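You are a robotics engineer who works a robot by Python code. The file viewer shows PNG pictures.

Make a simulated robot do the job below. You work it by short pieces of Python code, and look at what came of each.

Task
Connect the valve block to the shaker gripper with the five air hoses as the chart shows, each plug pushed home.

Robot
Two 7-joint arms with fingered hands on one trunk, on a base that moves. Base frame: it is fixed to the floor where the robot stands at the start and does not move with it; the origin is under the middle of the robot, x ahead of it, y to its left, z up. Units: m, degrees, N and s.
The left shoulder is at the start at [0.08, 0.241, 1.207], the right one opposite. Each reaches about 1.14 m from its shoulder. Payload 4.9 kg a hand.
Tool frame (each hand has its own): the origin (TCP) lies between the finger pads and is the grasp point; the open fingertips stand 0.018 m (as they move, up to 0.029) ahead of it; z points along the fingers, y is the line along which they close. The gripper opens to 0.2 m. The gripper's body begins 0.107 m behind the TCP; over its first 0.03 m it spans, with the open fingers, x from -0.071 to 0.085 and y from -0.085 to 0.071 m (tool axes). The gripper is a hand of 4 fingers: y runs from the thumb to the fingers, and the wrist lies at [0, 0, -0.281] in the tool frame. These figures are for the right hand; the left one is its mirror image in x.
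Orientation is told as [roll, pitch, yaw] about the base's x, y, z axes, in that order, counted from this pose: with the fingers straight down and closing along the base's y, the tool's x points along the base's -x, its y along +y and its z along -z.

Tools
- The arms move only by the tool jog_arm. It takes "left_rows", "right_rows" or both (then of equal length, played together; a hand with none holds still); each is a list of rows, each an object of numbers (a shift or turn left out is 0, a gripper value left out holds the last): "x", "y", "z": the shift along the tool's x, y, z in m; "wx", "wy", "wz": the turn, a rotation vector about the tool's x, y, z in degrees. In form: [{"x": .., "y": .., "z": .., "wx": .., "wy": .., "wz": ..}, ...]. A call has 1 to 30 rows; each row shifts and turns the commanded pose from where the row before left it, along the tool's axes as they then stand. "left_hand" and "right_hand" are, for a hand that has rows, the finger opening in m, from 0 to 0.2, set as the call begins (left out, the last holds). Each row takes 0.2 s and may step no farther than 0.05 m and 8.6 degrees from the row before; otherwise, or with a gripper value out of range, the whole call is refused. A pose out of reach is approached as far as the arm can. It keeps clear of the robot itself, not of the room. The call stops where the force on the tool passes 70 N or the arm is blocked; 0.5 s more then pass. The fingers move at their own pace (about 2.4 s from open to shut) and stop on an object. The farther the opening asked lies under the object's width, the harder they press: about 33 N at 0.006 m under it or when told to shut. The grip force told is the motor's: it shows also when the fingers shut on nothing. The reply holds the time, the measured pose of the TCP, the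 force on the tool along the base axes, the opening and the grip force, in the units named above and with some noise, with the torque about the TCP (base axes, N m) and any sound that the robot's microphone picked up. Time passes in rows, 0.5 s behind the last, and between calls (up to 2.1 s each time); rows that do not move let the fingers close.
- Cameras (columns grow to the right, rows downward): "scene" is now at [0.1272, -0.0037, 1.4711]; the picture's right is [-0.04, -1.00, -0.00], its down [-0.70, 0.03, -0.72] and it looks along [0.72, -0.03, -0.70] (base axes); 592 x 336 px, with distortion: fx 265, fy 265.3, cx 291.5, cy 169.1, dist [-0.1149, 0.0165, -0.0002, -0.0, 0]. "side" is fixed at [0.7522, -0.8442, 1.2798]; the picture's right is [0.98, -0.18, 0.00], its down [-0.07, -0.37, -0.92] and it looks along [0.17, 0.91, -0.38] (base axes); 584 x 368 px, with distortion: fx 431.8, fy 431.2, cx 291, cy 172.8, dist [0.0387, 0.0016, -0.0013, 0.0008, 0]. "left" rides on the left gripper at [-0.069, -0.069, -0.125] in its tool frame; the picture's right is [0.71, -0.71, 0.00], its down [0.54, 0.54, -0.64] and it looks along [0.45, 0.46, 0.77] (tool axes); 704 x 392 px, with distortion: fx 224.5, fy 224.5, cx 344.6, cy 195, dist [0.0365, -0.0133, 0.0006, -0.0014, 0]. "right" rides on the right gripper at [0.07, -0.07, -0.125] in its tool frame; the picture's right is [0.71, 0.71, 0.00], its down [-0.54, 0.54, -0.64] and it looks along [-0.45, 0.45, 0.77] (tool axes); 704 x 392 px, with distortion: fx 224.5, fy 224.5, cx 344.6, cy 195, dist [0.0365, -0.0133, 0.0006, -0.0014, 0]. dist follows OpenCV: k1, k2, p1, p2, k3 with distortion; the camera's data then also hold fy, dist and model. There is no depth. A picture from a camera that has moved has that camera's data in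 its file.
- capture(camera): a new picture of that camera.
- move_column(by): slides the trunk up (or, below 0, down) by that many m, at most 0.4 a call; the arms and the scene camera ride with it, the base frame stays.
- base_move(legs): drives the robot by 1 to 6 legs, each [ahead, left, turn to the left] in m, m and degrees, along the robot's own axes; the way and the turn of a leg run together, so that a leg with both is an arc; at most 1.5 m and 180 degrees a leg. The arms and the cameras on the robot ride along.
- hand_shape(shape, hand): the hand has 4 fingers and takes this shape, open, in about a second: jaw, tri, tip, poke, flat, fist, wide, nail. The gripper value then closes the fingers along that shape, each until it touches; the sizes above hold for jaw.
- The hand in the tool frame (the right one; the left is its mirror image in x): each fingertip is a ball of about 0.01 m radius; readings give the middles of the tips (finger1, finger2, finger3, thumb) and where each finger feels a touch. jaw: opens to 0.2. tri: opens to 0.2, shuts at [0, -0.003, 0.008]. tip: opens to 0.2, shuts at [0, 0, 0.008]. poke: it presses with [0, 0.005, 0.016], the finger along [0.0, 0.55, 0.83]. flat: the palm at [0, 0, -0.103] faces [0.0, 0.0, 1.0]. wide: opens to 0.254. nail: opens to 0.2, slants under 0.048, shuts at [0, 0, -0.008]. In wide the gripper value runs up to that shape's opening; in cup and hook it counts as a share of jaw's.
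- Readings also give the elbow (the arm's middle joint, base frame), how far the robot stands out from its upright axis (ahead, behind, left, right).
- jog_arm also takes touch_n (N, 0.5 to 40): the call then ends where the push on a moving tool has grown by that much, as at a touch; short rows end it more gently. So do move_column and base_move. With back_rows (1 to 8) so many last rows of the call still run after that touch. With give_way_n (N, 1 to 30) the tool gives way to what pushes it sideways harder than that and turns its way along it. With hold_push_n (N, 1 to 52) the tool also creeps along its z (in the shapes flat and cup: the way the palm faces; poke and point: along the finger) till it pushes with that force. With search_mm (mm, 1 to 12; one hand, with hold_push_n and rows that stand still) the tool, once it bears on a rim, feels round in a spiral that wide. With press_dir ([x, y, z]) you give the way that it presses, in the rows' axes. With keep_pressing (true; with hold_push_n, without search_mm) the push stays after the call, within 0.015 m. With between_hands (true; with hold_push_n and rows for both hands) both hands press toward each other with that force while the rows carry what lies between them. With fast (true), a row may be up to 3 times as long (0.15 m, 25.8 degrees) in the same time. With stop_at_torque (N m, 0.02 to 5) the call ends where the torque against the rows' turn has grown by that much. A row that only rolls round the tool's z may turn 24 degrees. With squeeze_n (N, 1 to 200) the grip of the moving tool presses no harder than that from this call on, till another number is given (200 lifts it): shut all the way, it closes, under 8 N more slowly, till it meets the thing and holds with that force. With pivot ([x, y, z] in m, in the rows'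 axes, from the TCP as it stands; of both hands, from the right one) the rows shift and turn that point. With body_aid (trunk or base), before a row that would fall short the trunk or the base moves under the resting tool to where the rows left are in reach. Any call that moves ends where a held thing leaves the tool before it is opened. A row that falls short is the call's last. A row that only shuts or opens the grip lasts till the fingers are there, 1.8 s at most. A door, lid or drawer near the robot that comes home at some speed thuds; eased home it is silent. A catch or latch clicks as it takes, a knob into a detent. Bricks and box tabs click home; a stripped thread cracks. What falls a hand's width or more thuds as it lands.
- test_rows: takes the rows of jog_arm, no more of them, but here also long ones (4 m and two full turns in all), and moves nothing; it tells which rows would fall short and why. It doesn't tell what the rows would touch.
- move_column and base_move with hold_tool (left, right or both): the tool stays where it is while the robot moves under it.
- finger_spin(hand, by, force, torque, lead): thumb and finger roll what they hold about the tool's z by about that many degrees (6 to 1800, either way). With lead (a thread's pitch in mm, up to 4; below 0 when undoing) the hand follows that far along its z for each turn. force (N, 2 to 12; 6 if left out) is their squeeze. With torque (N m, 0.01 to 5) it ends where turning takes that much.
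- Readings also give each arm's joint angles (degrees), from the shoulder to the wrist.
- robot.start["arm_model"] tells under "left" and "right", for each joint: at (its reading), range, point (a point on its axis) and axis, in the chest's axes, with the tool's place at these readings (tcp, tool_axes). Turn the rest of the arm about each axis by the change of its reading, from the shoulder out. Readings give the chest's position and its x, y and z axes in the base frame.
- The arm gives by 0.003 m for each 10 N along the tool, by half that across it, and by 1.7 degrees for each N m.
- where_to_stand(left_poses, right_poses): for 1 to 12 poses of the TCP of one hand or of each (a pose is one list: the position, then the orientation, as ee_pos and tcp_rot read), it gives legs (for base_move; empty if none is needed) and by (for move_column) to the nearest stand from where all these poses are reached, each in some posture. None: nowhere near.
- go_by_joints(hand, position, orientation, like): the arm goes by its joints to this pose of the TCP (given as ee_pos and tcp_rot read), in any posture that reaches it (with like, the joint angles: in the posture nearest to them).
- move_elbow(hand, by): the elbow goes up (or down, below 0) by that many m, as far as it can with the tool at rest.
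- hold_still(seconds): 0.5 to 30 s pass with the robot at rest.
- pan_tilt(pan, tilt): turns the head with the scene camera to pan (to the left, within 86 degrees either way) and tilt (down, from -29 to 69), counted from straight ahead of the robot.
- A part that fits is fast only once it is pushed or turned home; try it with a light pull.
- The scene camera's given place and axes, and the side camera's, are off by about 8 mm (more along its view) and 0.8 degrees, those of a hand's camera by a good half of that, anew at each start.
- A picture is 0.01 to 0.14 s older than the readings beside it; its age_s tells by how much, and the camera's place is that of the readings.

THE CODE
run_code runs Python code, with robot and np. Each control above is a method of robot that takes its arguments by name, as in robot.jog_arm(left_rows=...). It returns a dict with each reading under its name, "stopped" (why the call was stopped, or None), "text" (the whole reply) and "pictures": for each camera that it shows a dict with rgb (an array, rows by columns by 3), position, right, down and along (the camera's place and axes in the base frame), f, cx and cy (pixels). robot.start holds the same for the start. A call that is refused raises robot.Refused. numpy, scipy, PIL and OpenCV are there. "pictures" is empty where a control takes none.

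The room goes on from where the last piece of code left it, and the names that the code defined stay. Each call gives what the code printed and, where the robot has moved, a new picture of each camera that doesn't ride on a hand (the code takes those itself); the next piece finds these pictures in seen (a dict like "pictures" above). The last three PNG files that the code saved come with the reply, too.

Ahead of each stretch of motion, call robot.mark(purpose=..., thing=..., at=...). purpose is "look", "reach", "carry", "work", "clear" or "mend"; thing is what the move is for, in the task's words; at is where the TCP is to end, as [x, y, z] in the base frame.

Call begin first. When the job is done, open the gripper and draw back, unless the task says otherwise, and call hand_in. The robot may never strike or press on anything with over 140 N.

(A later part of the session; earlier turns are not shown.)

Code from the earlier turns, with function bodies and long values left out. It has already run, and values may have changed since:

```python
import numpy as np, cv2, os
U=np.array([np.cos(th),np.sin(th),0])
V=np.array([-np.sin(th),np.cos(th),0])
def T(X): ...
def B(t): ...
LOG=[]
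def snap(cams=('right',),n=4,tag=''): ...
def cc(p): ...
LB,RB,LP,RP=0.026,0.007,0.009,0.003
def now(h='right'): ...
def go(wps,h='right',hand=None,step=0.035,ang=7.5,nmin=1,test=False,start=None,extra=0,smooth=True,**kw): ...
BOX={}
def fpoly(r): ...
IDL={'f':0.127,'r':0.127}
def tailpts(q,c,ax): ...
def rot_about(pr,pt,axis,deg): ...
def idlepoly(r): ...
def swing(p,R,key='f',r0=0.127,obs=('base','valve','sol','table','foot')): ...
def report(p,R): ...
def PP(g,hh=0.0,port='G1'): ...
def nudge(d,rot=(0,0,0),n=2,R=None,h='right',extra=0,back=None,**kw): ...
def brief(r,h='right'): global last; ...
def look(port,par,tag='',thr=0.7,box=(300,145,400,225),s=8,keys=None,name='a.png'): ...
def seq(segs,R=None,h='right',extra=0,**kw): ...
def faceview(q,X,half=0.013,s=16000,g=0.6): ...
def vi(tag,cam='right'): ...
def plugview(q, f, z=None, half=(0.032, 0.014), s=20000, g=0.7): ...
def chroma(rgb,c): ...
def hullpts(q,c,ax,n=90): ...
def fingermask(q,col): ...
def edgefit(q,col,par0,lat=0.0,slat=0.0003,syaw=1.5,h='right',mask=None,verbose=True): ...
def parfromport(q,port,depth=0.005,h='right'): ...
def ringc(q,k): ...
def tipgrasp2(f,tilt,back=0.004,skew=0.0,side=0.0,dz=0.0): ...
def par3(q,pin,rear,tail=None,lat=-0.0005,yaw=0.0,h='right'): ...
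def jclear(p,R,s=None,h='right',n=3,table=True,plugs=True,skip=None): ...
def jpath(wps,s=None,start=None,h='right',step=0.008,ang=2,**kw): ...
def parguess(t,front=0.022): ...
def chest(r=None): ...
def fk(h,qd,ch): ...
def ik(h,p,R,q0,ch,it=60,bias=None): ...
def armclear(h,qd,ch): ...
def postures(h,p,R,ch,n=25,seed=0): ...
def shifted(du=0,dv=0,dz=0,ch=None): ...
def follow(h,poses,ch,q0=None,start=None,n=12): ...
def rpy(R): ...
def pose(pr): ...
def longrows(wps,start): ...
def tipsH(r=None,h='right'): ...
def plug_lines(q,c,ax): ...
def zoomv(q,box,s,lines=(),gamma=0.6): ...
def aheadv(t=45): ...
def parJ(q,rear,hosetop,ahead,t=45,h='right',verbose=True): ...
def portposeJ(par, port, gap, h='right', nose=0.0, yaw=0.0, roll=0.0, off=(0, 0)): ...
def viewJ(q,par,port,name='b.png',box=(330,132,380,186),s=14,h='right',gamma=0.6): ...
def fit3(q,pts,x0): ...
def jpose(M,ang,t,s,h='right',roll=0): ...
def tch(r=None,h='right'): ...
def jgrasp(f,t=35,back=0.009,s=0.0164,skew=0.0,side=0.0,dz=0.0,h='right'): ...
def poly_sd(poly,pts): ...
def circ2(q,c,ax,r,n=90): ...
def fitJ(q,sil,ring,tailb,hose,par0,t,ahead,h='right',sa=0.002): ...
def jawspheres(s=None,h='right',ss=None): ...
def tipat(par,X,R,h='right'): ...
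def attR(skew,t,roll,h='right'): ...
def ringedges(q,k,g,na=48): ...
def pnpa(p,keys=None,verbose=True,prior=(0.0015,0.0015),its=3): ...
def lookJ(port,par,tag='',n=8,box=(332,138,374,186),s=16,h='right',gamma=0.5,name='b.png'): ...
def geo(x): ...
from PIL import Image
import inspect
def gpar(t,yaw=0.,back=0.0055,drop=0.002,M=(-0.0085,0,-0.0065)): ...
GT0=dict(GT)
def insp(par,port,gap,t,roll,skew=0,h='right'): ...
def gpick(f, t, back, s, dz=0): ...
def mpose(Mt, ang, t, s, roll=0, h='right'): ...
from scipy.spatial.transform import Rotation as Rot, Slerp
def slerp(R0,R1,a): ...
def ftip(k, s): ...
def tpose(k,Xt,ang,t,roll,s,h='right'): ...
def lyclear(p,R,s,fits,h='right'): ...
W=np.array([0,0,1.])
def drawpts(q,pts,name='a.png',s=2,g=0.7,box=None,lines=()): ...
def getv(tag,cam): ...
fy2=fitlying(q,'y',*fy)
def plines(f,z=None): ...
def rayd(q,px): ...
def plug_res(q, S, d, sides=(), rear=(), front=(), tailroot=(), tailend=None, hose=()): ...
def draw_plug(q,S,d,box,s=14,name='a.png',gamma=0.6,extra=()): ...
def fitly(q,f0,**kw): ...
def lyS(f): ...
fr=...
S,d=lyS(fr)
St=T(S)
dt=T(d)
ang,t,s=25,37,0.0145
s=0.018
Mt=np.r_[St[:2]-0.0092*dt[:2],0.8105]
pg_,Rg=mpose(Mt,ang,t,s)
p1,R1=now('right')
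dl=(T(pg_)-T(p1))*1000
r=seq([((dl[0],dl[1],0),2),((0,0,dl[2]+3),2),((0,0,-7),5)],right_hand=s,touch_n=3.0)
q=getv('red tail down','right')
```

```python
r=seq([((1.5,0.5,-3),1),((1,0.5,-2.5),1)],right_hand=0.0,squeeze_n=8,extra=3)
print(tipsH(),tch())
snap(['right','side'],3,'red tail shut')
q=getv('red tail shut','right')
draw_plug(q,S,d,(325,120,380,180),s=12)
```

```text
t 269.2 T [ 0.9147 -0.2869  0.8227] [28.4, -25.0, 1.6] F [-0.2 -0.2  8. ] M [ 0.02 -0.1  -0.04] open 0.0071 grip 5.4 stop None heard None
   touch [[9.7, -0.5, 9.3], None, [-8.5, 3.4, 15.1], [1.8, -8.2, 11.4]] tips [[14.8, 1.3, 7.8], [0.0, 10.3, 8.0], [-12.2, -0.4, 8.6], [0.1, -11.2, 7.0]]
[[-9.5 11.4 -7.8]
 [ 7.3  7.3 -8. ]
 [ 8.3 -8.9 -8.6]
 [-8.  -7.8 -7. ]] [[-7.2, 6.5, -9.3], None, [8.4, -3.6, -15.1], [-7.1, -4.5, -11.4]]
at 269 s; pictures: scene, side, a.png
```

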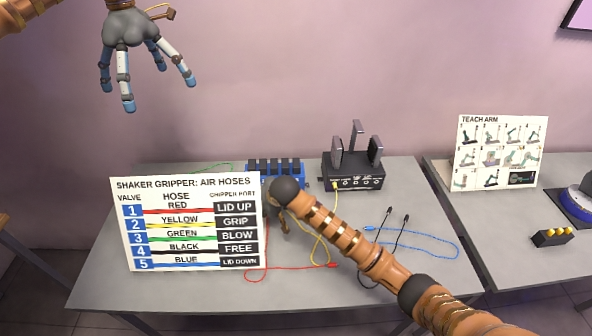

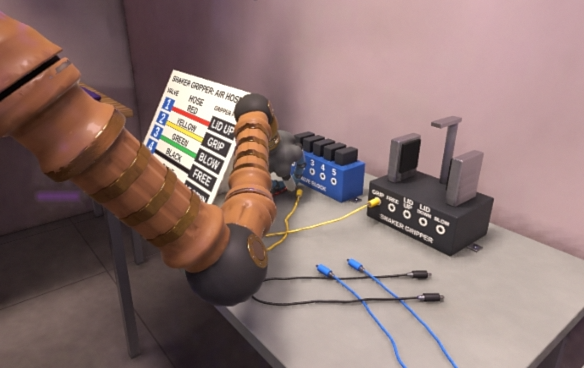

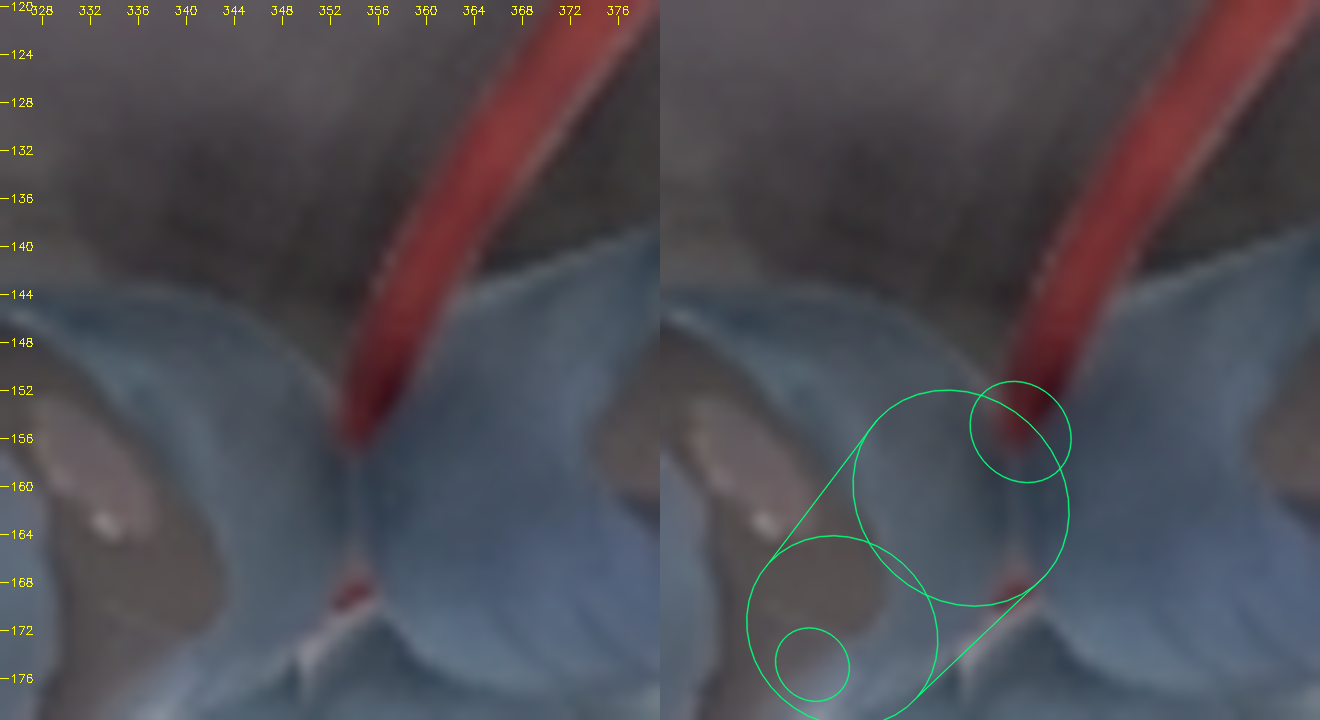

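```python
p1,R1=now('right')
robot.mark(purpose='carry',thing='red hose plug to valve port 1',at=(p1+0.014*W).tolist())
r=seq([((0,0,6),3),((-1,-1,9),3)],extra=2)
print(tipsH(),tch())
snap(['right','side'],4,'red tail lifted')
q=getv('red tail lifted','right')
draw_plug(q,S,d,(320,110,385,190),s=10)
qs=getv('red tail lifted','side')
Image.fromarray(np.array(zoomv(qs,(255,150,325,210),14))).save('b.png')
```

```text
t 270.7 T [ 0.9139 -0.2867  0.8297] [28.3, -24.9, 1.7] F [-0.6 -0.5  0.3] M [ 0.03  0.01 -0.01] open 0.0 grip 3.4 stop stopped in row 6 (right hand): the held thing left the tool; the commanded pose is now the measured one heard None
   touch [] tips [[11.8, -0.1, 9.2], [0.2, 9.9, 10.7], [-12.1, 1.8, 11.6], [-0.1, -8.9, 9.8]]
[[ -8.4   8.3  -9.2]
 [  6.9   7.1 -10.7]
 [  9.8  -7.3 -11.6]
 [ -6.2  -6.4  -9.8]] []
at 271 s; pictures: scene, side, a.png, b.png
```

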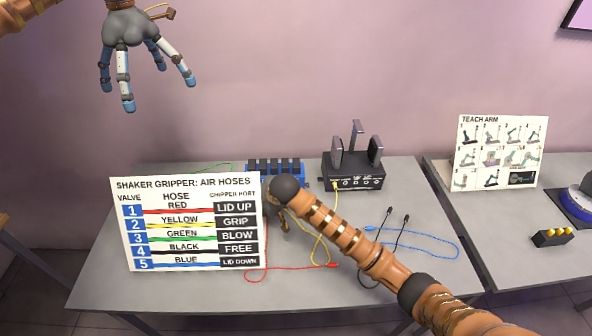

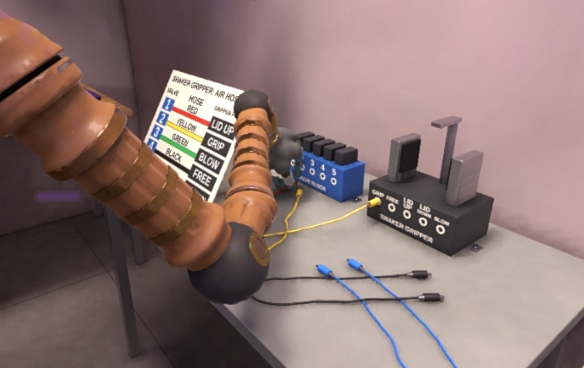

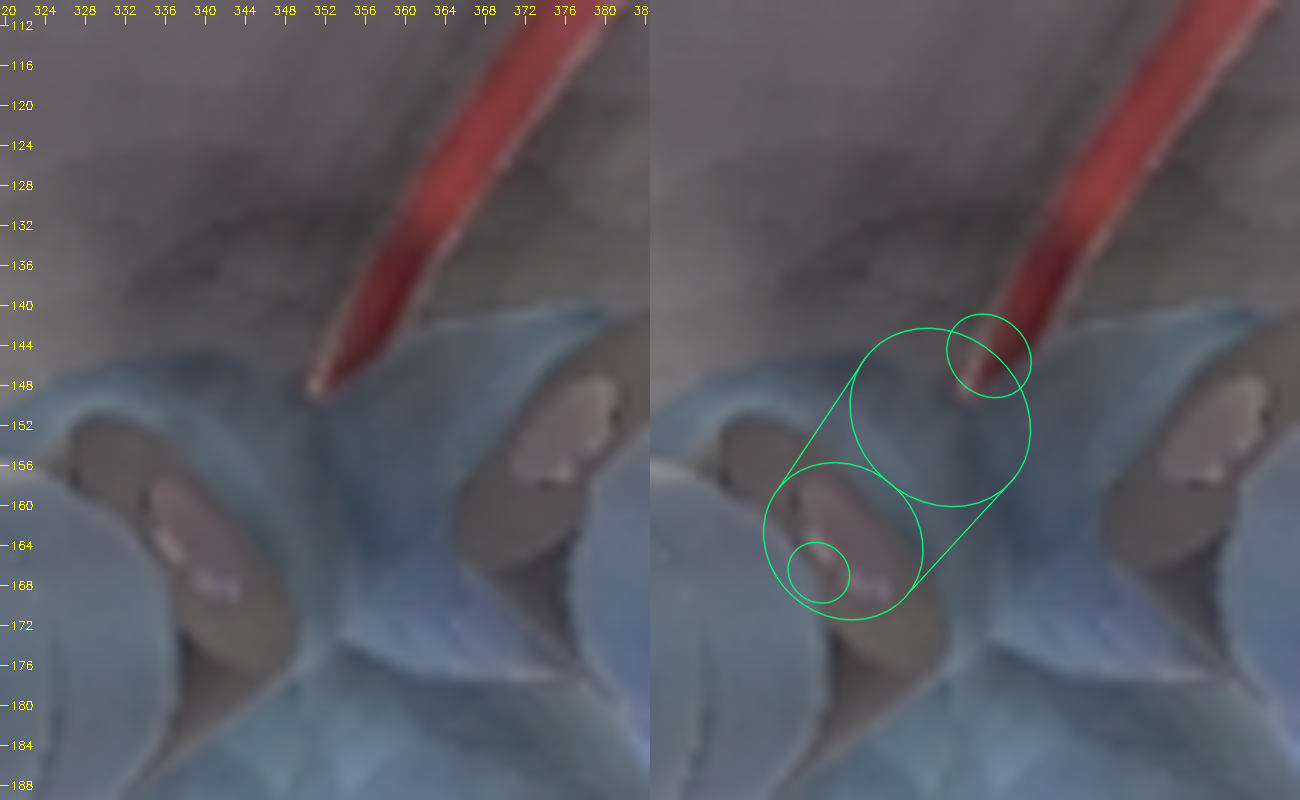

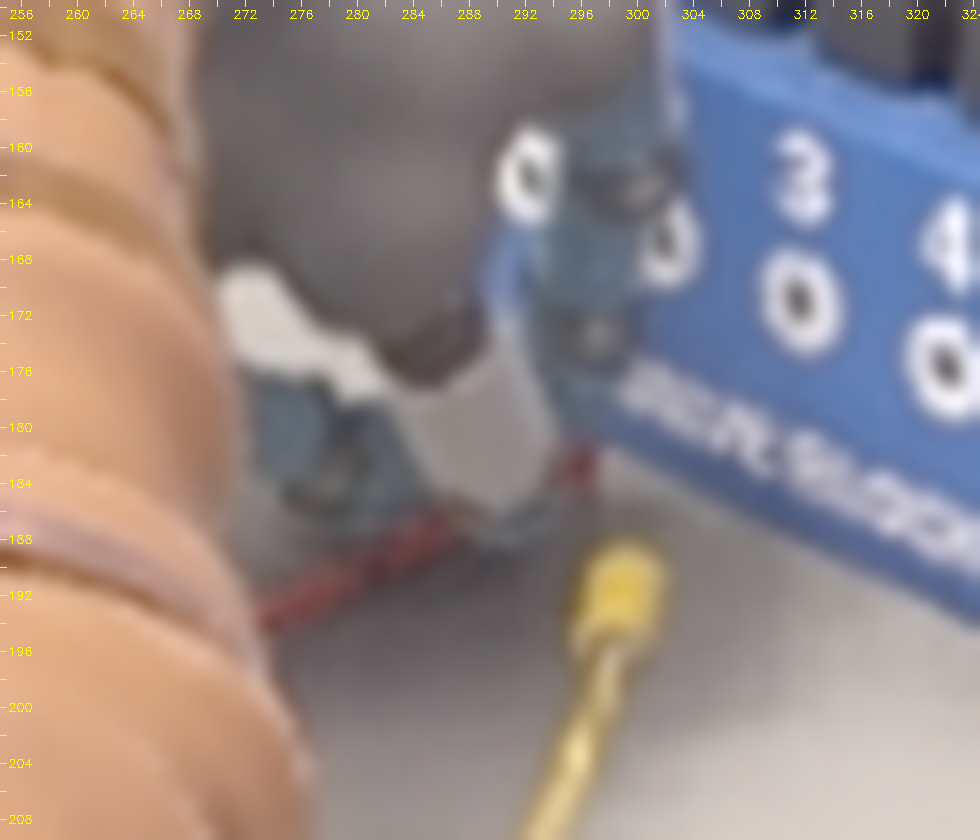

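```python
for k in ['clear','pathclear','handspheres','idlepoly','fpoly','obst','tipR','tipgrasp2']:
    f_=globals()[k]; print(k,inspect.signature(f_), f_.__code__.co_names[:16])
print(IDL)
for k,v in BOX.items(): print(k,np.round(v,4).tolist())
print(fpoly(0.02)); 
try: print(idlepoly(0.146)); print(idlepoly(0.116))
except Exception as e: print(e)
```

```text
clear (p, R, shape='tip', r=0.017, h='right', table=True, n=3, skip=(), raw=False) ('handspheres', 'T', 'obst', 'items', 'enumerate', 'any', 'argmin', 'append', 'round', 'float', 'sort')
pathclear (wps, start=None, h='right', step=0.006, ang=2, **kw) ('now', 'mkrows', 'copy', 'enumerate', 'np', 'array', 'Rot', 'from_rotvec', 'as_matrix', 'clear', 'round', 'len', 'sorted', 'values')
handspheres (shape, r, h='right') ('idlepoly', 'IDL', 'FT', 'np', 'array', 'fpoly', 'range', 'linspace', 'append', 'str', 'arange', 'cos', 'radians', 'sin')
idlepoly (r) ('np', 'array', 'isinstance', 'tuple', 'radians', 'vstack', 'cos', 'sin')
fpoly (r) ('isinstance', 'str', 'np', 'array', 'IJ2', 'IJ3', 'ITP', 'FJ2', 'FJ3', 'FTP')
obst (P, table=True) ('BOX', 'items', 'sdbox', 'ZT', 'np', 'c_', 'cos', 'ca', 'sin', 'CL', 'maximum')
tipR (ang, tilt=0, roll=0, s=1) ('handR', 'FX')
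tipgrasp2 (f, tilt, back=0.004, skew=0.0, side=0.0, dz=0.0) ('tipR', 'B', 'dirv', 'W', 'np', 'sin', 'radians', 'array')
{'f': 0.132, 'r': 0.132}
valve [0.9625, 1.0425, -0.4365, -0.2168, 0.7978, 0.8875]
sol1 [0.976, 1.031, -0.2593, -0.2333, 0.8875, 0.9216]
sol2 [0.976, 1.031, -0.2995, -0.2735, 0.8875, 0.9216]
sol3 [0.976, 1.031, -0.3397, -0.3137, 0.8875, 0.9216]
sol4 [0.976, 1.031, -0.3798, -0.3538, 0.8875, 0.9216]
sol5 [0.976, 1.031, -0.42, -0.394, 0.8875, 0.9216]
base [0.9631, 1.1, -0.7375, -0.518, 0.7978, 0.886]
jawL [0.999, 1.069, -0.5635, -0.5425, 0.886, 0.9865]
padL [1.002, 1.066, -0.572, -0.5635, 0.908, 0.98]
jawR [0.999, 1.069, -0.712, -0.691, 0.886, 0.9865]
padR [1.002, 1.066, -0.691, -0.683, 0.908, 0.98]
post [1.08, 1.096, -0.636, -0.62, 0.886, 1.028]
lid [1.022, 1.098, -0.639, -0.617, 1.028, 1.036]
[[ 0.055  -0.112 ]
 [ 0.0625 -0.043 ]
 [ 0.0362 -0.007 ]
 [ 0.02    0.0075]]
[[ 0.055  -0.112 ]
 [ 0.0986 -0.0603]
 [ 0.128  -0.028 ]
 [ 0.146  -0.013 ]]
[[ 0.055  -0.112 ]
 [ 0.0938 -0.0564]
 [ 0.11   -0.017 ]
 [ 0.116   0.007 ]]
at 271 s; pictures: none, as the robot has not moved
```

```python
p1,R1=now('right'); print(T(p1))
pt=p1+0.006*W-0.002*U
print(jclear(pt,R1,0.028,n=3))
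robot.mark(purpose='mend',thing='red hose plug, which stayed on the table',at=pt.tolist())
r=go([(pt,R1)],hand=0.028,step=0.004,extra=1)
snap(['right'],3,'red look5')
q=getv('red look5','right')
draw_plug(q,S,d,(325,120,380,180),s=12)
```

```text
[ 0.9126 -0.2865  0.8302]
[(2.3, 'table', 'LR2'), (3.4, 'chart', 'wrist'), (3.9, 'valve', 'UR1')]
t 271.7 stop None | T [ 0.9113 -0.2872  0.8357] rpy [28.3, -24.9, 1.7] F [-0.3  0.4  0.3] M [-0.04 -0.   -0.01] open 0.0274 grip 0.0 q [24.1, 34.1, -68.6, 100.8, 16.5, -77.9, -16.7] elb [ 0.5  -0.67  0.95] {"right joints allow a turn about the tool's z of": [210.0, -250.0]}
 settled [ 0.9106 -0.2867  0.8362] err [ 0.  -0.1  0. ] [-0.05  0.17 -0.04]
at 272 s; pictures: scene, side, a.png
```

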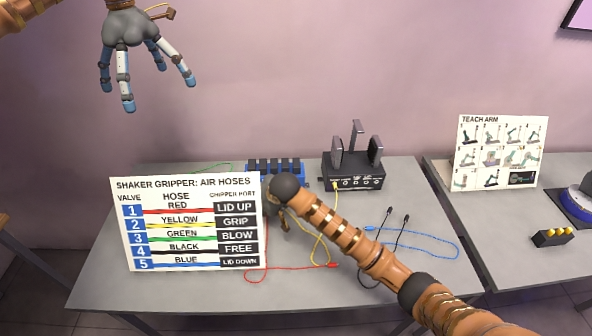

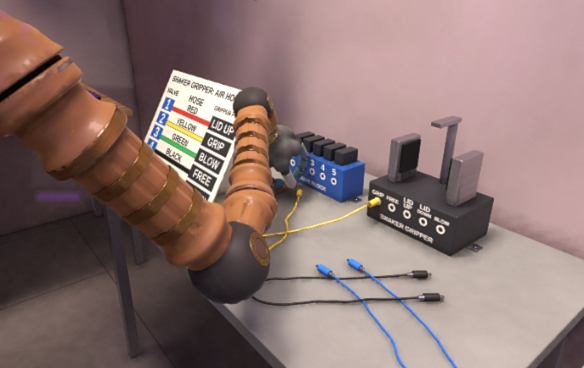

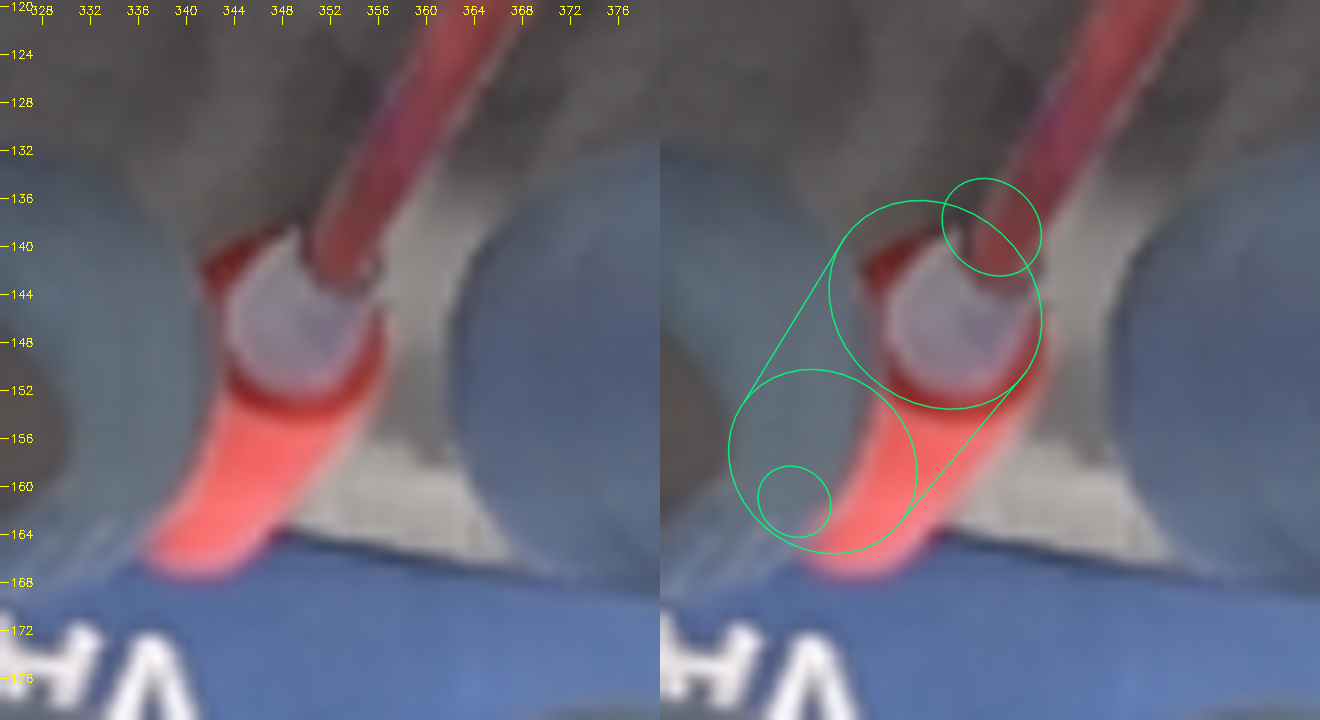

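```python
fr=fitly(q,(0.931,-0.286,11),sides=[(355.8,152),(352,158),(348.5,162.8)],rear=[(342,141.3),(345,139.2),(356.6,147),(349.5,154.6)],front=[(337,165.3),(340,167.4),(344,166.9)],tailroot=[(343.3,146),(345,150.8),(349.5,152.9)],tailend=(352.5,140.5))
draw_plug(q,*lyS(fr),(325,120,380,180),s=12)
S,d=lyS(fr); St=T(S); dt=T(d)
for t in [37,41,45]:
    row=[]
    for ang in [21,24,27]:
        for s in [0.025]:
            a=np.array([np.cos(np.radians(ang)),np.sin(np.radians(ang))])
            Mt=np.r_[St[:2]+0.005*dt[:2]-0.002*a,0.8105]
            p,R=mpose(Mt,ang,t,s)
            cl=jclear(p,R,s,n=2,table=False); y=lyclear(p,R,s,[fy2])[0]
            row.append('%d: %.0f %s, %.0f %s y%.0f'%(ang,cl[0][0],cl[0][1][:5],cl[1][0],cl[1][1][:5],y[0]))
    print('t',t,' | '.join(row))
GT=dict(GT0)
def bpar(t,ahead=0.005,drop=0.0,yaw=0.): return gpar(t,yaw=yaw,back=-ahead,drop=drop,M=(-0.0106,0.0011,-0.0065))
DONE=['G1']
for t in [37,45]:
  for roll in [35,45]:
    for u in [0.967,0.975]:
        R=attR(0,t,roll); n_=Rot.from_rotvec(U*np.radians(roll)).apply(W)
        A=B([u,-0.4365,0.8875])+RB*n_
        p,R=tipat(bpar(t),A+(LB+LP-0.005)*U,R)
        print(t,roll,u,jclear(p,R,None,n=4))
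```

```text
fit [ 0.9303 -0.2831 10.554 ] res [-0.4  -0.01 -0.04 -0.16  0.07 -0.38 -0.81 -0.04  0.73  0.39 -0.59 -0.13  0.23  0.05  0.1 ]
t 37 21: -9 valve, -5 chart y-8 | 24: -10 valve, 2 chart y-9 | 27: -11 valve, 4 sol3 y-10
t 41 21: -6 valve, -2 chart y-9 | 24: -8 valve, 6 chart y-10 | 27: -9 valve, 6 foot y-12
t 45 21: -4 valve, 1 chart y-9 | 24: -5 valve, 3 foot y-11 | 27: -6 valve, 3 foot y-13
37 35 0.967 [(1.4, 'valve', 'LL2'), (2.8, 'sol5', 'LL2'), (20.4, 'jawL', 'UR0'), (23.9, 'base', 'UR1')]
37 35 0.975 [(-0.7, 'sol5', 'LL2'), (1.4, 'valve', 'LL2'), (16.1, 'jawL', 'UR0'), (23.9, 'base', 'UR1')]
37 45 0.967 [(2.2, 'valve', 'LL2'), (4.9, 'sol5', 'LL2'), (10.7, 'base', 'UR1'), (16.3, 'jawL', 'UR0')]
37 45 0.975 [(2.1, 'sol5', 'LL2'), (2.2, 'valve', 'LL2'), (10.7, 'base', 'UR1'), (11.2, 'jawL', 'UR0')]
45 35 0.967 [(1.5, 'valve', 'LL2'), (2.9, 'sol5', 'LL2'), (24.6, 'base', 'UR1'), (27.3, 'jawL', 'UR0')]
45 35 0.975 [(-0.8, 'sol5', 'LL2'), (1.5, 'valve', 'LL2'), (21.4, 'jawL', 'UR0'), (24.6, 'base', 'UR1')]
45 45 0.967 [(2.3, 'valve', 'LL2'), (5.0, 'sol5', 'LL2'), (11.3, 'base', 'UR1'), (24.0, 'jawL', 'UR0')]
45 45 0.975 [(1.9, 'sol5', 'LL2'), (2.3, 'valve', 'LL2'), (11.3, 'base', 'UR1'), (17.4, 'jawL', 'UR0')]
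at 272 s; pictures: a.png
```

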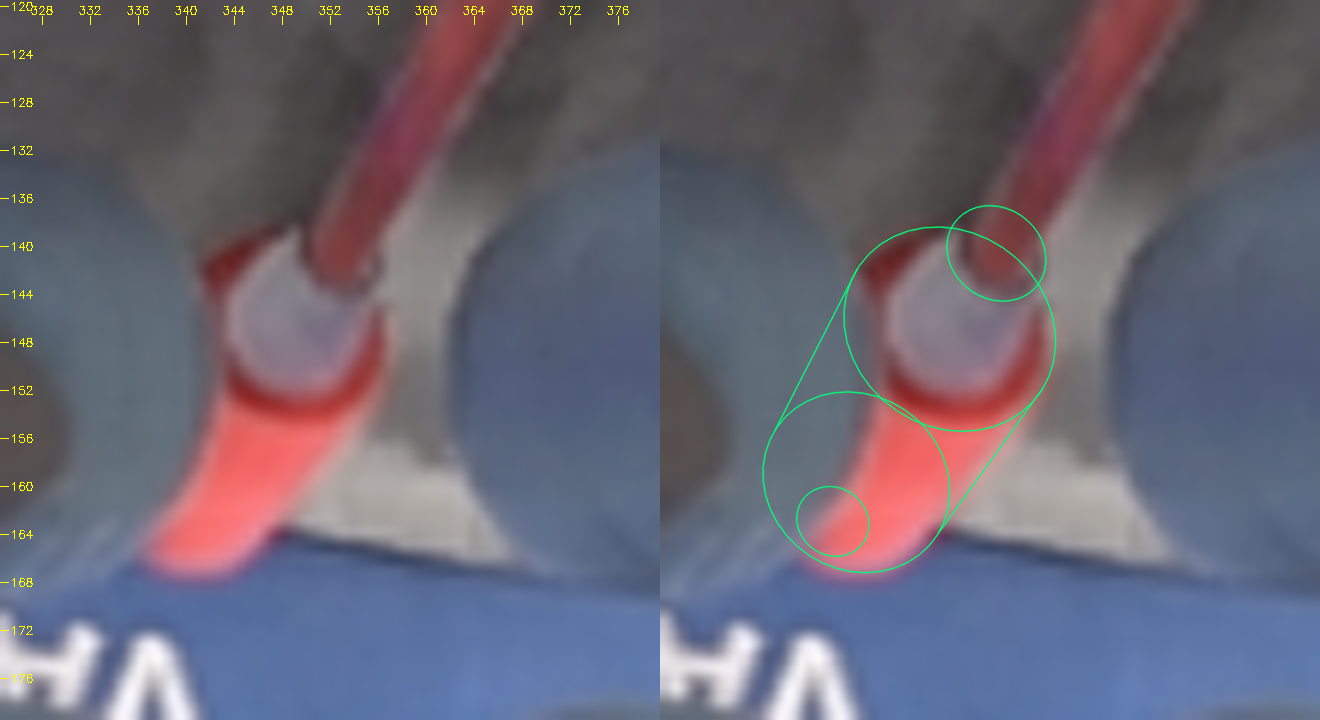

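```python
p1,R1=now('right')
s=0.0135; ang,t=23,44
Mt=np.r_[St[:2]+0.0045*dt[:2],0.8170]
ps,Rs=mpose(Mt,ang,t,s)
print(T(p1),T(ps),jclear(ps,Rs,s,n=3),lyclear(ps,Rs,s,[fy2,fr]))
Me=np.array([0.857,-0.338,0.8170])
pe,Re=mpose(Me,30,t,s)
for a in [0.15,0.3,0.45,0.6,0.8,1]:
    p=ps+a*(pe-ps); R=slerp(Rs,Re,a); print(a,jclear(p,R,s,n=2),lyclear(p,R,s,[fy2]))
p,R=gpick((0.865,-0.334,28),36,-0.005,0.03); print('pickup',jclear(p,R,0.03,n=3),lyclear(p,R,0.03,[fy2]))
```

```text
[ 0.9106 -0.2867  0.8362] [ 0.9245 -0.2836  0.8305] [(5.0, 'chart', 'wrist'), (5.3, 'table', 'LL2'), (5.8, 'valve', 'UR1')] [(np.float64(1.8), 'LR1'), (np.float64(-0.9), 'LL2')]
0.15 [(5.3, 'table', 'LL2'), (10.7, 'foot', 'LL1')] [(np.float64(1.3), 'LR1')]
0.3 [(5.3, 'table', 'LL2'), (7.8, 'foot', 'LL1')] [(np.float64(1.6), 'LR1')]
0.45 [(5.0, 'foot', 'LL1'), (5.3, 'table', 'LL2')] [(np.float64(2.4), 'LR1')]
0.6 [(4.4, 'foot', 'LL2'), (5.3, 'table', 'LL2')] [(np.float64(4.7), 'LR2')]
0.8 [(5.3, 'table', 'LL2'), (11.4, 'foot', 'LL2')] [(np.float64(9.7), 'LR2')]
1 [(5.3, 'table', 'LL2'), (21.1, 'foot', 'LL2')] [(np.float64(18.4), 'UR2')]
pickup [(0.0, 'table', 'LL2'), (4.4, 'foot', 'LL2'), (16.1, 'chart', 'palm')] [(np.float64(14.2), 'LR2')]
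at 272 s; pictures: none, as the robot has not moved
```

```python
robot.mark(purpose='mend',thing='red hose plug, to be drawn into the open',at=ps.tolist())
r=go([(p1+0.004*W+0.003*U,slerp(R1,Rs,0.4)),(ps+0.006*W,Rs)],hand=s,step=0.008,ang=3,squeeze_n=8,extra=1)
r=seq([((0,0,-9),6)],touch_n=2.0)
print(tipsH(),tch())
```

```text
t 272.9 stop None | T [ 0.9236 -0.2833  0.8357] rpy [34.0, -29.5, -2.4] F [ 0.9 -1.1 -0.8] M [-0.    0.01  0.01] open 0.0147 grip 0.0 q [26.0, 31.0, -70.0, 101.4, 9.5, -71.2, -15.8] elb [ 0.48 -0.67  0.93] {"right joints allow a turn about the tool's z of": [210.0, -250.0]}
 settled [ 0.923  -0.284   0.8373] err [-1.5 -0.4  0.8] [-0.25  0.07  0.32]
t 274.6 T [ 0.9253 -0.2833  0.8307] [34.0, -29.5, -2.4] F [ 0.7 -0.2  0. ] M [0.   0.   0.01] open 0.0134 grip 0.1 stop stopped in row 6 (right hand): the force on the tool changed by as much as was asked; the commanded pose now lies on the row's line, as far along as the tool got heard None
   touch [[15.3, -8.1, 12.5], None, None, [7.1, -13.8, 13.6]] tips [[16.6, 1.1, 8.3], [0.6, 16.2, 8.5], [-16.2, 0.5, 8.2], [-0.2, -16.1, 8.6]]
[[-11.   12.5  -8.3]
 [ 11.   11.9  -8.5]
 [ 11.8 -11.1  -8.2]
 [-11.2 -11.5  -8.6]] [[-16.5, 5.1, -12.5], None, None, [-14.8, -4.7, -13.6]]
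at 275 s; pictures: scene, side
```

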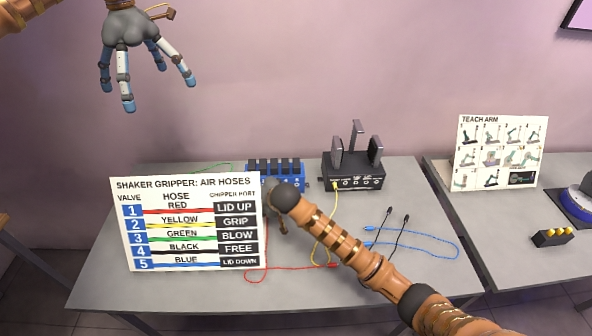

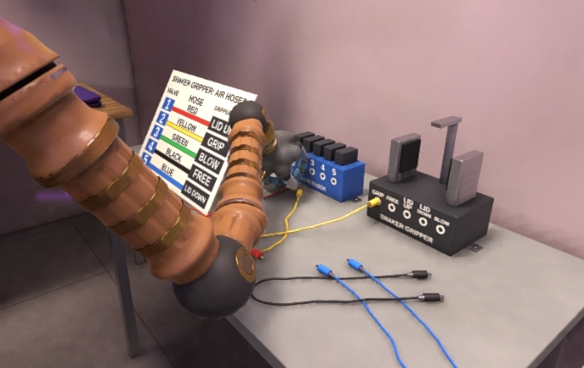

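```python
p1,R1=now('right')
Me=np.array([0.853,-0.342,0.8170]); pe,Re=mpose(Me,30,44,0.0135); pe[2]=p1[2]
pm=p1+0.3*(pe-p1)+0.003*V
robot.mark(purpose='mend',thing='red hose plug, drawn into the open',at=pe.tolist())
r=go([(pm,slerp(R1,Re,0.3)),(pe,Re)],step=0.008,ang=2,hold_push_n=2.5,press_dir=(R1.T@(-W)).tolist())
print(tipsH(),tch())
```

```text
t 277.7 stop None | T [ 0.8555 -0.3397  0.8283] rpy [34.8, -29.2, 3.5] F [0.3 0.2 1.5] M [ 0.01  0.04 -0.03] open 0.013 grip 0.1 q [48.0, 19.3, -80.3, 113.6, 12.8, -71.7, -33.6] elb [ 0.38 -0.68  0.89] {'right_touch': [[0.0133, -0.0065, 0.0142], None, None, [0.0035, -0.0119, 0.0143]], "right joints allow a turn about the tool's z of": [220.0, -260.0]}
 settled [ 0.8548 -0.3407  0.8299] err [-0.5 -0.  -2.1] [ 0.51  0.04 -0.41]
[[-11.6  10.2  -9. ]
 [ 11.   11.9  -8.5]
 [ 11.8 -11.1  -8.2]
 [-12.4 -12.6  -8. ]] [[-14.0, 4.8, -14.2], None, None, [-10.9, -5.9, -14.3]]
at 278 s; pictures: scene, side
```

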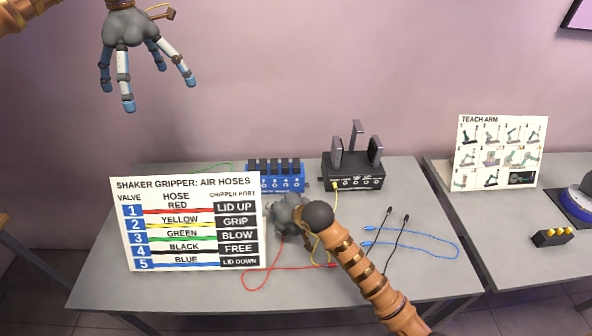

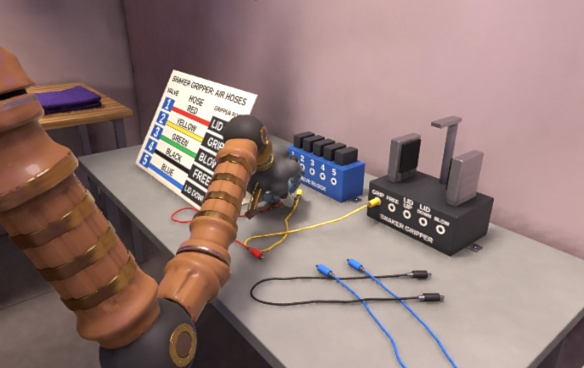

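```python
p1,R1=now('right')
pt,Rt=mpose([0.850,-0.3425,0.8195],30,36,0.03)
print(jpath([(pt,Rt)],0.03))
robot.mark(purpose='reach',thing='red hose plug',at=pt.tolist())
r=go([(p1+0.004*W,R1),(pt,Rt)],hand=0.03,step=0.006,ang=3,extra=1)
snap(['right'],3,'red look6')
q=getv('red look6','right')
f0=(0.861,-0.336,28)
draw_plug(q,*lyS(f0),(325,120,380,180),s=12)
```

```text
[(-5.8, 'table', 'LR2', 0.2), (13.9, 'foot', 'LL2', 0.2), (17.3, 'chart', 'palm', 1.0), (52.3, 'valve', 'UR1', 1.0), (65.1, 'gusset-0.2', 'UL0', 1.0)]
t 279.2 stop None | T [ 0.8611 -0.337   0.8366] rpy [27.0, -24.9, 7.7] F [-0.1 -1.2  0. ] M [-0.01  0.    0.  ] open 0.03 grip 0.0 q [37.9, 27.3, -74.3, 111.2, 18.2, -81.2, -28.6] elb [ 0.44 -0.7   0.92] {"right joints allow a turn about the tool's z of": [220.0, -250.0]}
 settled [ 0.8599 -0.3379  0.838 ] err [ 1.9 -0.1  2.1] [-0.2  -0.28  0.29]
at 279 s; pictures: scene, side, a.png
```

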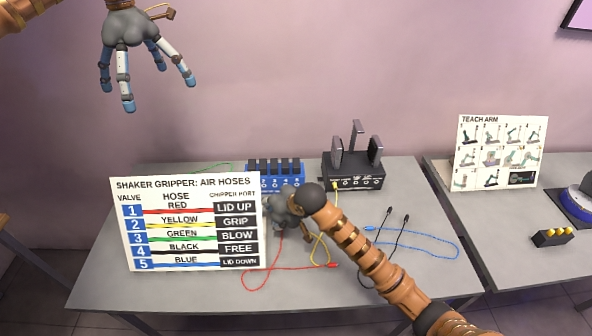

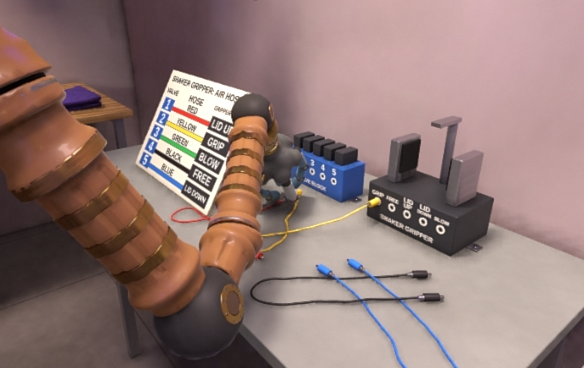

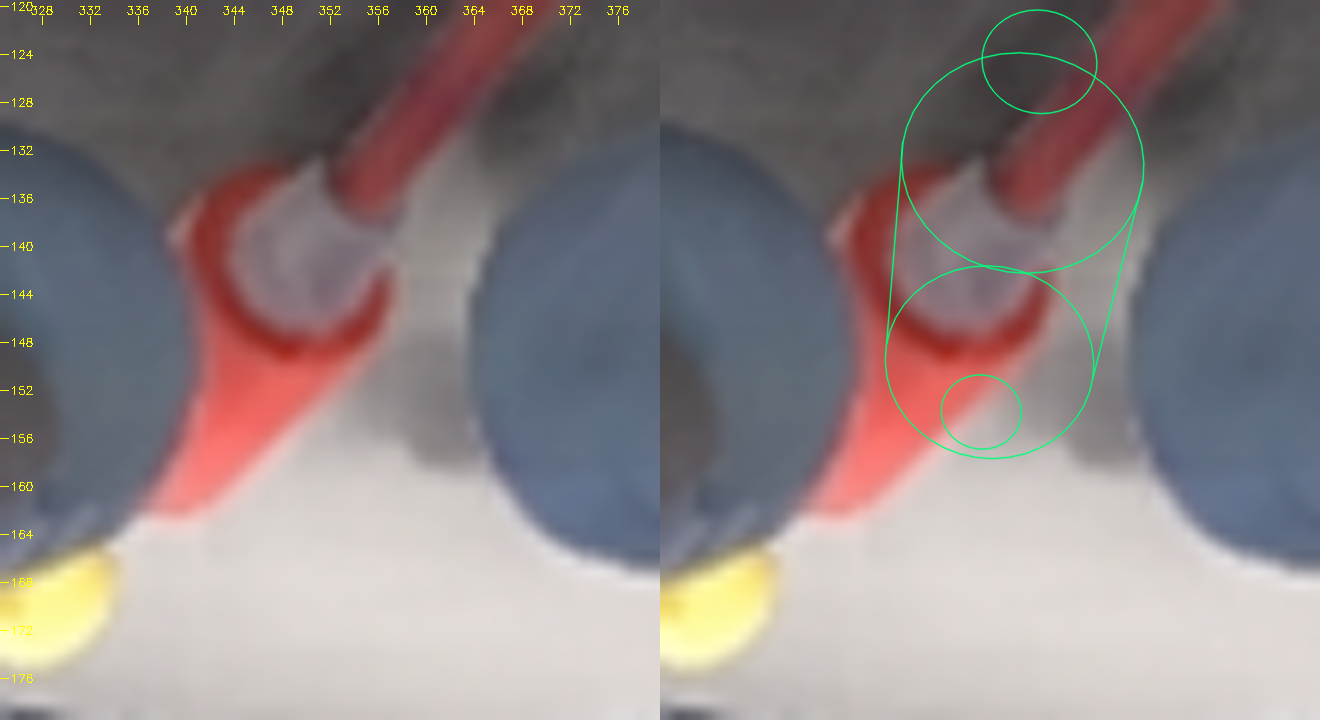

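```python
fr=fitly(q,(0.874,-0.335,10),sides=[(355.3,148.3),(350,153.8),(344.5,159.7),(339,137.8)],rear=[(342,135),(346.5,133.2),(357.2,143.5),(350,149.8)],front=[(337.5,162.6),(341.5,162.2)],tailroot=[(343.5,141),(345,145.3),(350,147.6)],tailend=(354.5,135.3))
draw_plug(q,*lyS(fr),(325,120,380,180),s=12)
S,d=lyS(fr); St=T(S); dt=T(d)
def bpick(f,ang,t,s=0.03,ahead=0.006,z=0.8105,side=0.):
    S,d=lyS(f); St=T(S); dt=T(d); a=np.array([np.cos(np.radians(ang)),np.sin(np.radians(ang))])
    adv=((s/2+0.0093)/np.sqrt(2)-0.0106)*np.cos(np.radians(t))
    return mpose(np.r_[St[:2]+ahead*dt[:2]-adv*a+side*np.array([-a[1],a[0]]),z],ang,t,s)
for ang in [10,14,18,22]:
    p,R=bpick(fr,ang,36); print(ang,T(p),jclear(p,R,0.03,n=3,table=False),lyclear(p,R,0.03,[fy2,fr]))
print(tch(LOG[109]),tipsH(LOG[109]))
```

```text
fit [ 0.8749 -0.337   9.4611] res [-0.12 -0.12  0.02  0.55  0.21  0.08  0.15 -0.45  0.27  0.35 -0.52  0.08  0.16  0.02 -0.47]
10 [ 0.8719 -0.3375  0.8269] [(0.1, 'foot', 'LL2'), (6.2, 'chart', 'palm'), (46.5, 'valve', 'UR2')] [(np.float64(18.9), 'UR2'), (np.float64(14.3), 'LL2')]
14 [ 0.8719 -0.3372  0.8269] [(2.3, 'foot', 'LL2'), (8.3, 'chart', 'palm'), (45.0, 'valve', 'UR2')] [(np.float64(18.3), 'UR2'), (np.float64(13.9), 'LL2')]
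18 [ 0.8718 -0.3369  0.8269] [(4.7, 'foot', 'LL2'), (11.5, 'chart', 'palm'), (43.6, 'valve', 'UR2')] [(np.float64(17.8), 'UR2'), (np.float64(13.5), 'LL2')]
22 [ 0.8717 -0.3367  0.8269] [(7.2, 'foot', 'LL2'), (15.9, 'chart', 'palm'), (41.9, 'valve', 'UR1')] [(np.float64(17.4), 'UR2'), (np.float64(13.1), 'LL2')]
[[-10.3, 8.9, -7.4], None, None, [-11.7, -4.9, -9.6]] [[ -9.3  14.6  -6.2]
 [  6.4   8.1  -4.6]
 [  7.6  -8.8  -2.6]
 [-12.  -12.2  -7. ]]
at 279 s; pictures: a.png
```

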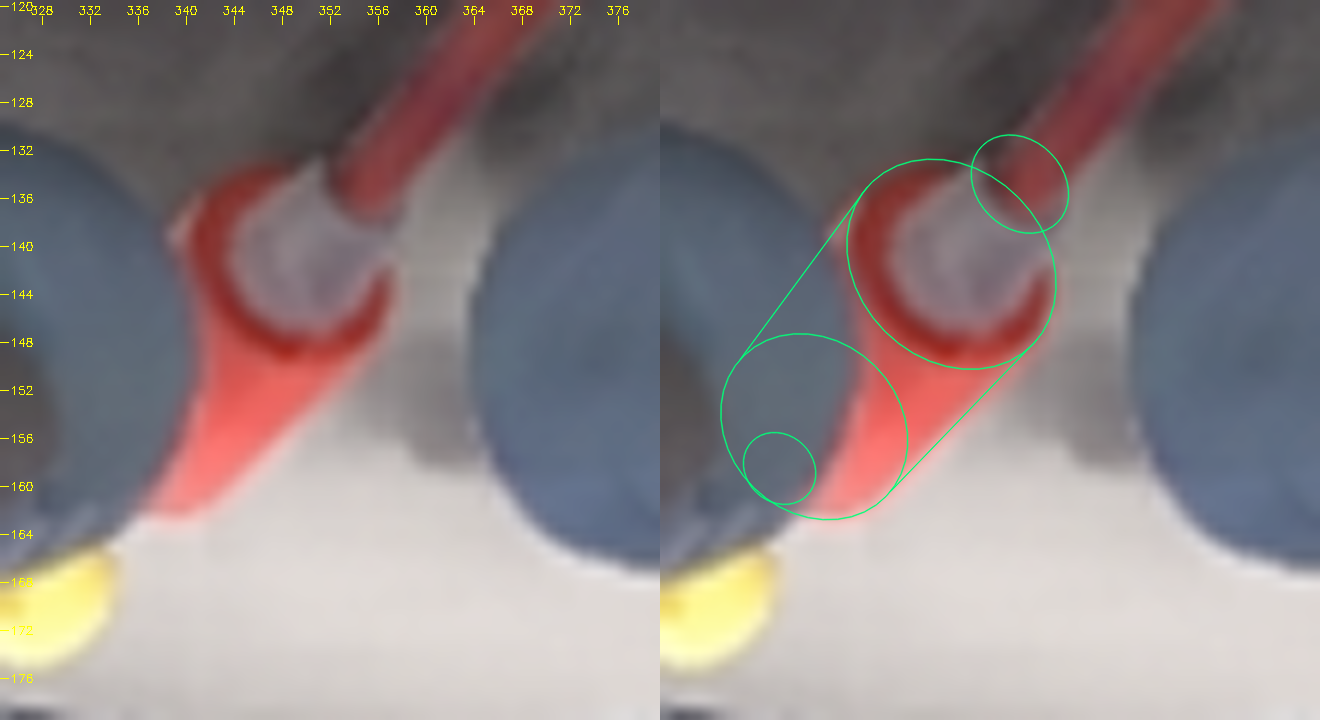

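```python
def down_to(p,R,touch=3.5,pre=0.005):
    r=go([(p+pre*W,R)],step=0.006,ang=4)
    return seq([((0,0,-(pre*1000+4)),6)],touch_n=touch)
pg_,Rg=bpick(fr,16,36)
robot.mark(purpose='reach',thing='red hose plug',at=pg_.tolist())
r=down_to(pg_,Rg,pre=0.006)
print(T(pg_),tipsH(),tch())
snap(['right'],2,'red down6')
q=getv('red down6','right'); draw_plug(q,S,d,(325,120,380,180),s=12)
```

```text
t 280.4 stop None | T [ 0.8725 -0.3366  0.8301] rpy [27.4, -24.5, -6.8] F [ 0.7 -0.2 -0.7] M [ 0.02 -0.02  0.02] open 0.03 grip 0.2 q [31.1, 26.3, -70.8, 109.0, 7.8, -84.5, -13.8] elb [ 0.44 -0.67  0.92] {"right joints allow a turn about the tool's z of": [200.0, -250.0]}
 settled [ 0.87   -0.3383  0.8309] err [-1.8 -1.2 -2. ] [ 0.2  -0.12 -0.13]
t 281.7 T [ 0.8721 -0.3366  0.829 ] [27.5, -24.6, -6.8] F [-0.2  0.5  1.5] M [ 0.01 -0.02 -0.05] open 0.0318 grip 0.1 stop stopped in row 4 (right hand): the force on the tool changed by as much as was asked; the commanded pose now lies on the row's line, as far along as the tool got heard None
   touch [None, None, None, [6.1, -25.9, 18.8]] tips [[25.1, 0.6, 8.3], [0.3, 25.3, 7.2], [-25.4, -0.2, 8.3], [-0.1, -25.5, 7.9]]
[ 0.8718 -0.3371  0.8269] [[-17.3  18.2  -8.3]
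 [ 17.7  18.1  -7.2]
 [ 17.8 -18.1  -8.3]
 [-18.  -18.1  -7.9]] [None, None, None, [-22.6, -14.0, -18.8]]
at 282 s; pictures: scene, side, a.png
```

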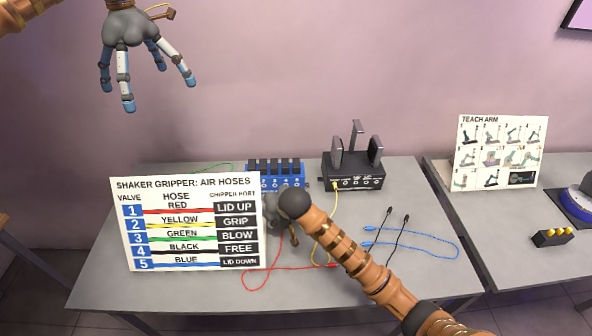

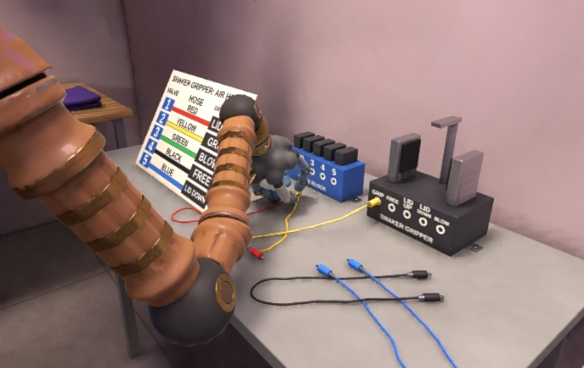

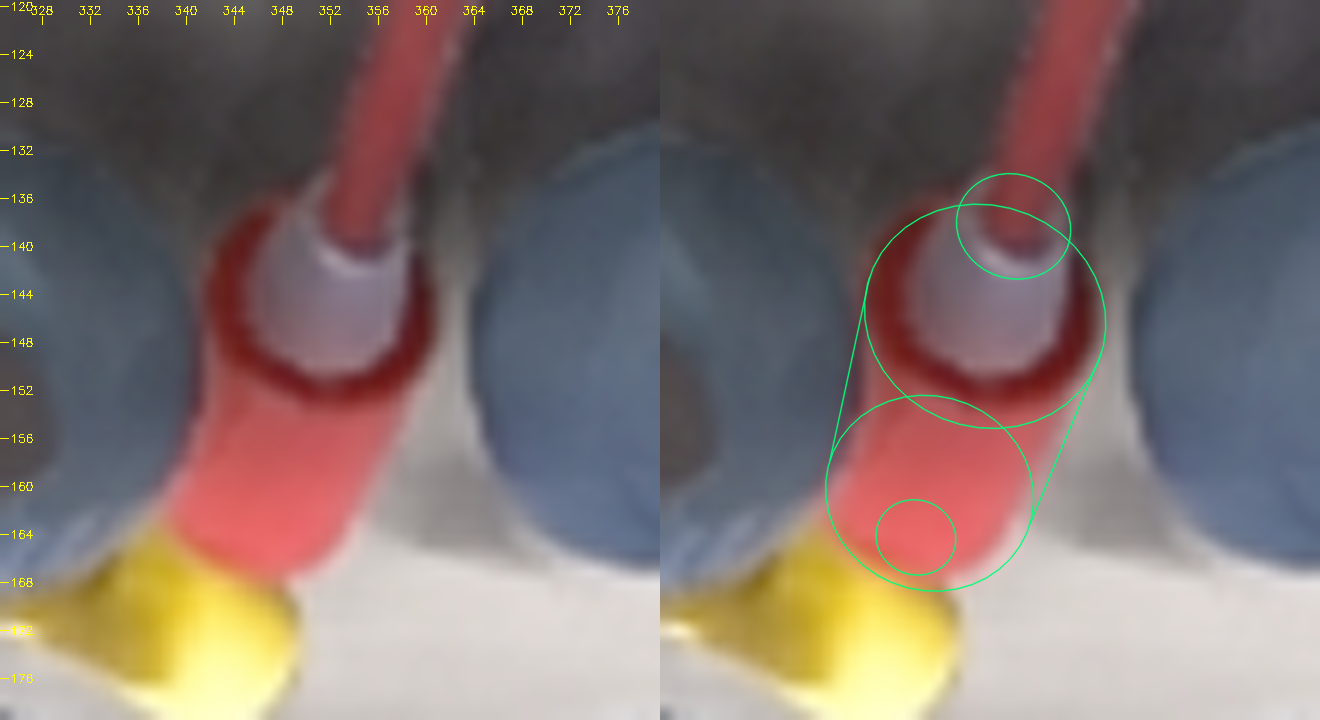

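```python
r=seq([((0,0,-6),1),((0,0,-4.5),1)],right_hand=0.016,squeeze_n=14,extra=4)
print(tipsH(),tch())
p1,R1=now('right')
robot.mark(purpose='carry',thing='red hose plug to the valve block',at=(p1+0.02*W).tolist())
r=seq([((0,0,6),3),((0,0,12),3)])
print(tipsH(),tch())
snap(['right'],3,'red lifted6')
q=getv('red lifted6','right'); draw_plug(q,S,d,(325,120,380,180),s=12)
```

```text
t 283.0 T [ 0.8714 -0.338   0.8219] [27.1, -24.7, -6.7] F [-0.5 -2.4 10.2] M [-0.08  0.06 -0.02] open 0.0232 grip 4.9 stop None heard None
   touch [[17.4, -0.4, 9.1], None, None, [5.0, -12.8, 12.0]] tips [[18.3, 4.8, 6.7], [-0.1, 14.4, 5.1], [-15.6, 0.3, 4.5], [-0.6, -14.8, 4.6]]
[[ -9.5  16.3  -6.7]
 [ 10.3  10.1  -5.1]
 [ 11.2 -10.8  -4.5]
 [-10.  -10.9  -4.6]] [[-12.6, 12.0, -9.1], None, None, [-12.6, -5.5, -12.0]]
t 284.8 T [ 0.8731 -0.3372  0.8353] [27.1, -24.5, -6.7] F [ 0.   0.2 -0.3] M [ 0.04 -0.02  0.02] open 0.0207 grip 6.5 stop None heard None
   touch [[12.7, -2.7, 8.4], None, None, [4.9, -12.2, 9.4]] tips [[16.1, 3.3, 6.3], [0.3, 11.1, 4.6], [-12.9, -0.4, 4.0], [0.1, -17.7, 7.4]]
[[ -9.1  13.7  -6.3]
 [  7.6   8.1  -4.6]
 [  8.8  -9.4  -4. ]
 [-12.6 -12.4  -7.4]] [[-10.9, 7.1, -8.4], None, None, [-12.1, -5.2, -9.4]]
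at 285 s; pictures: scene, side, a.png
```

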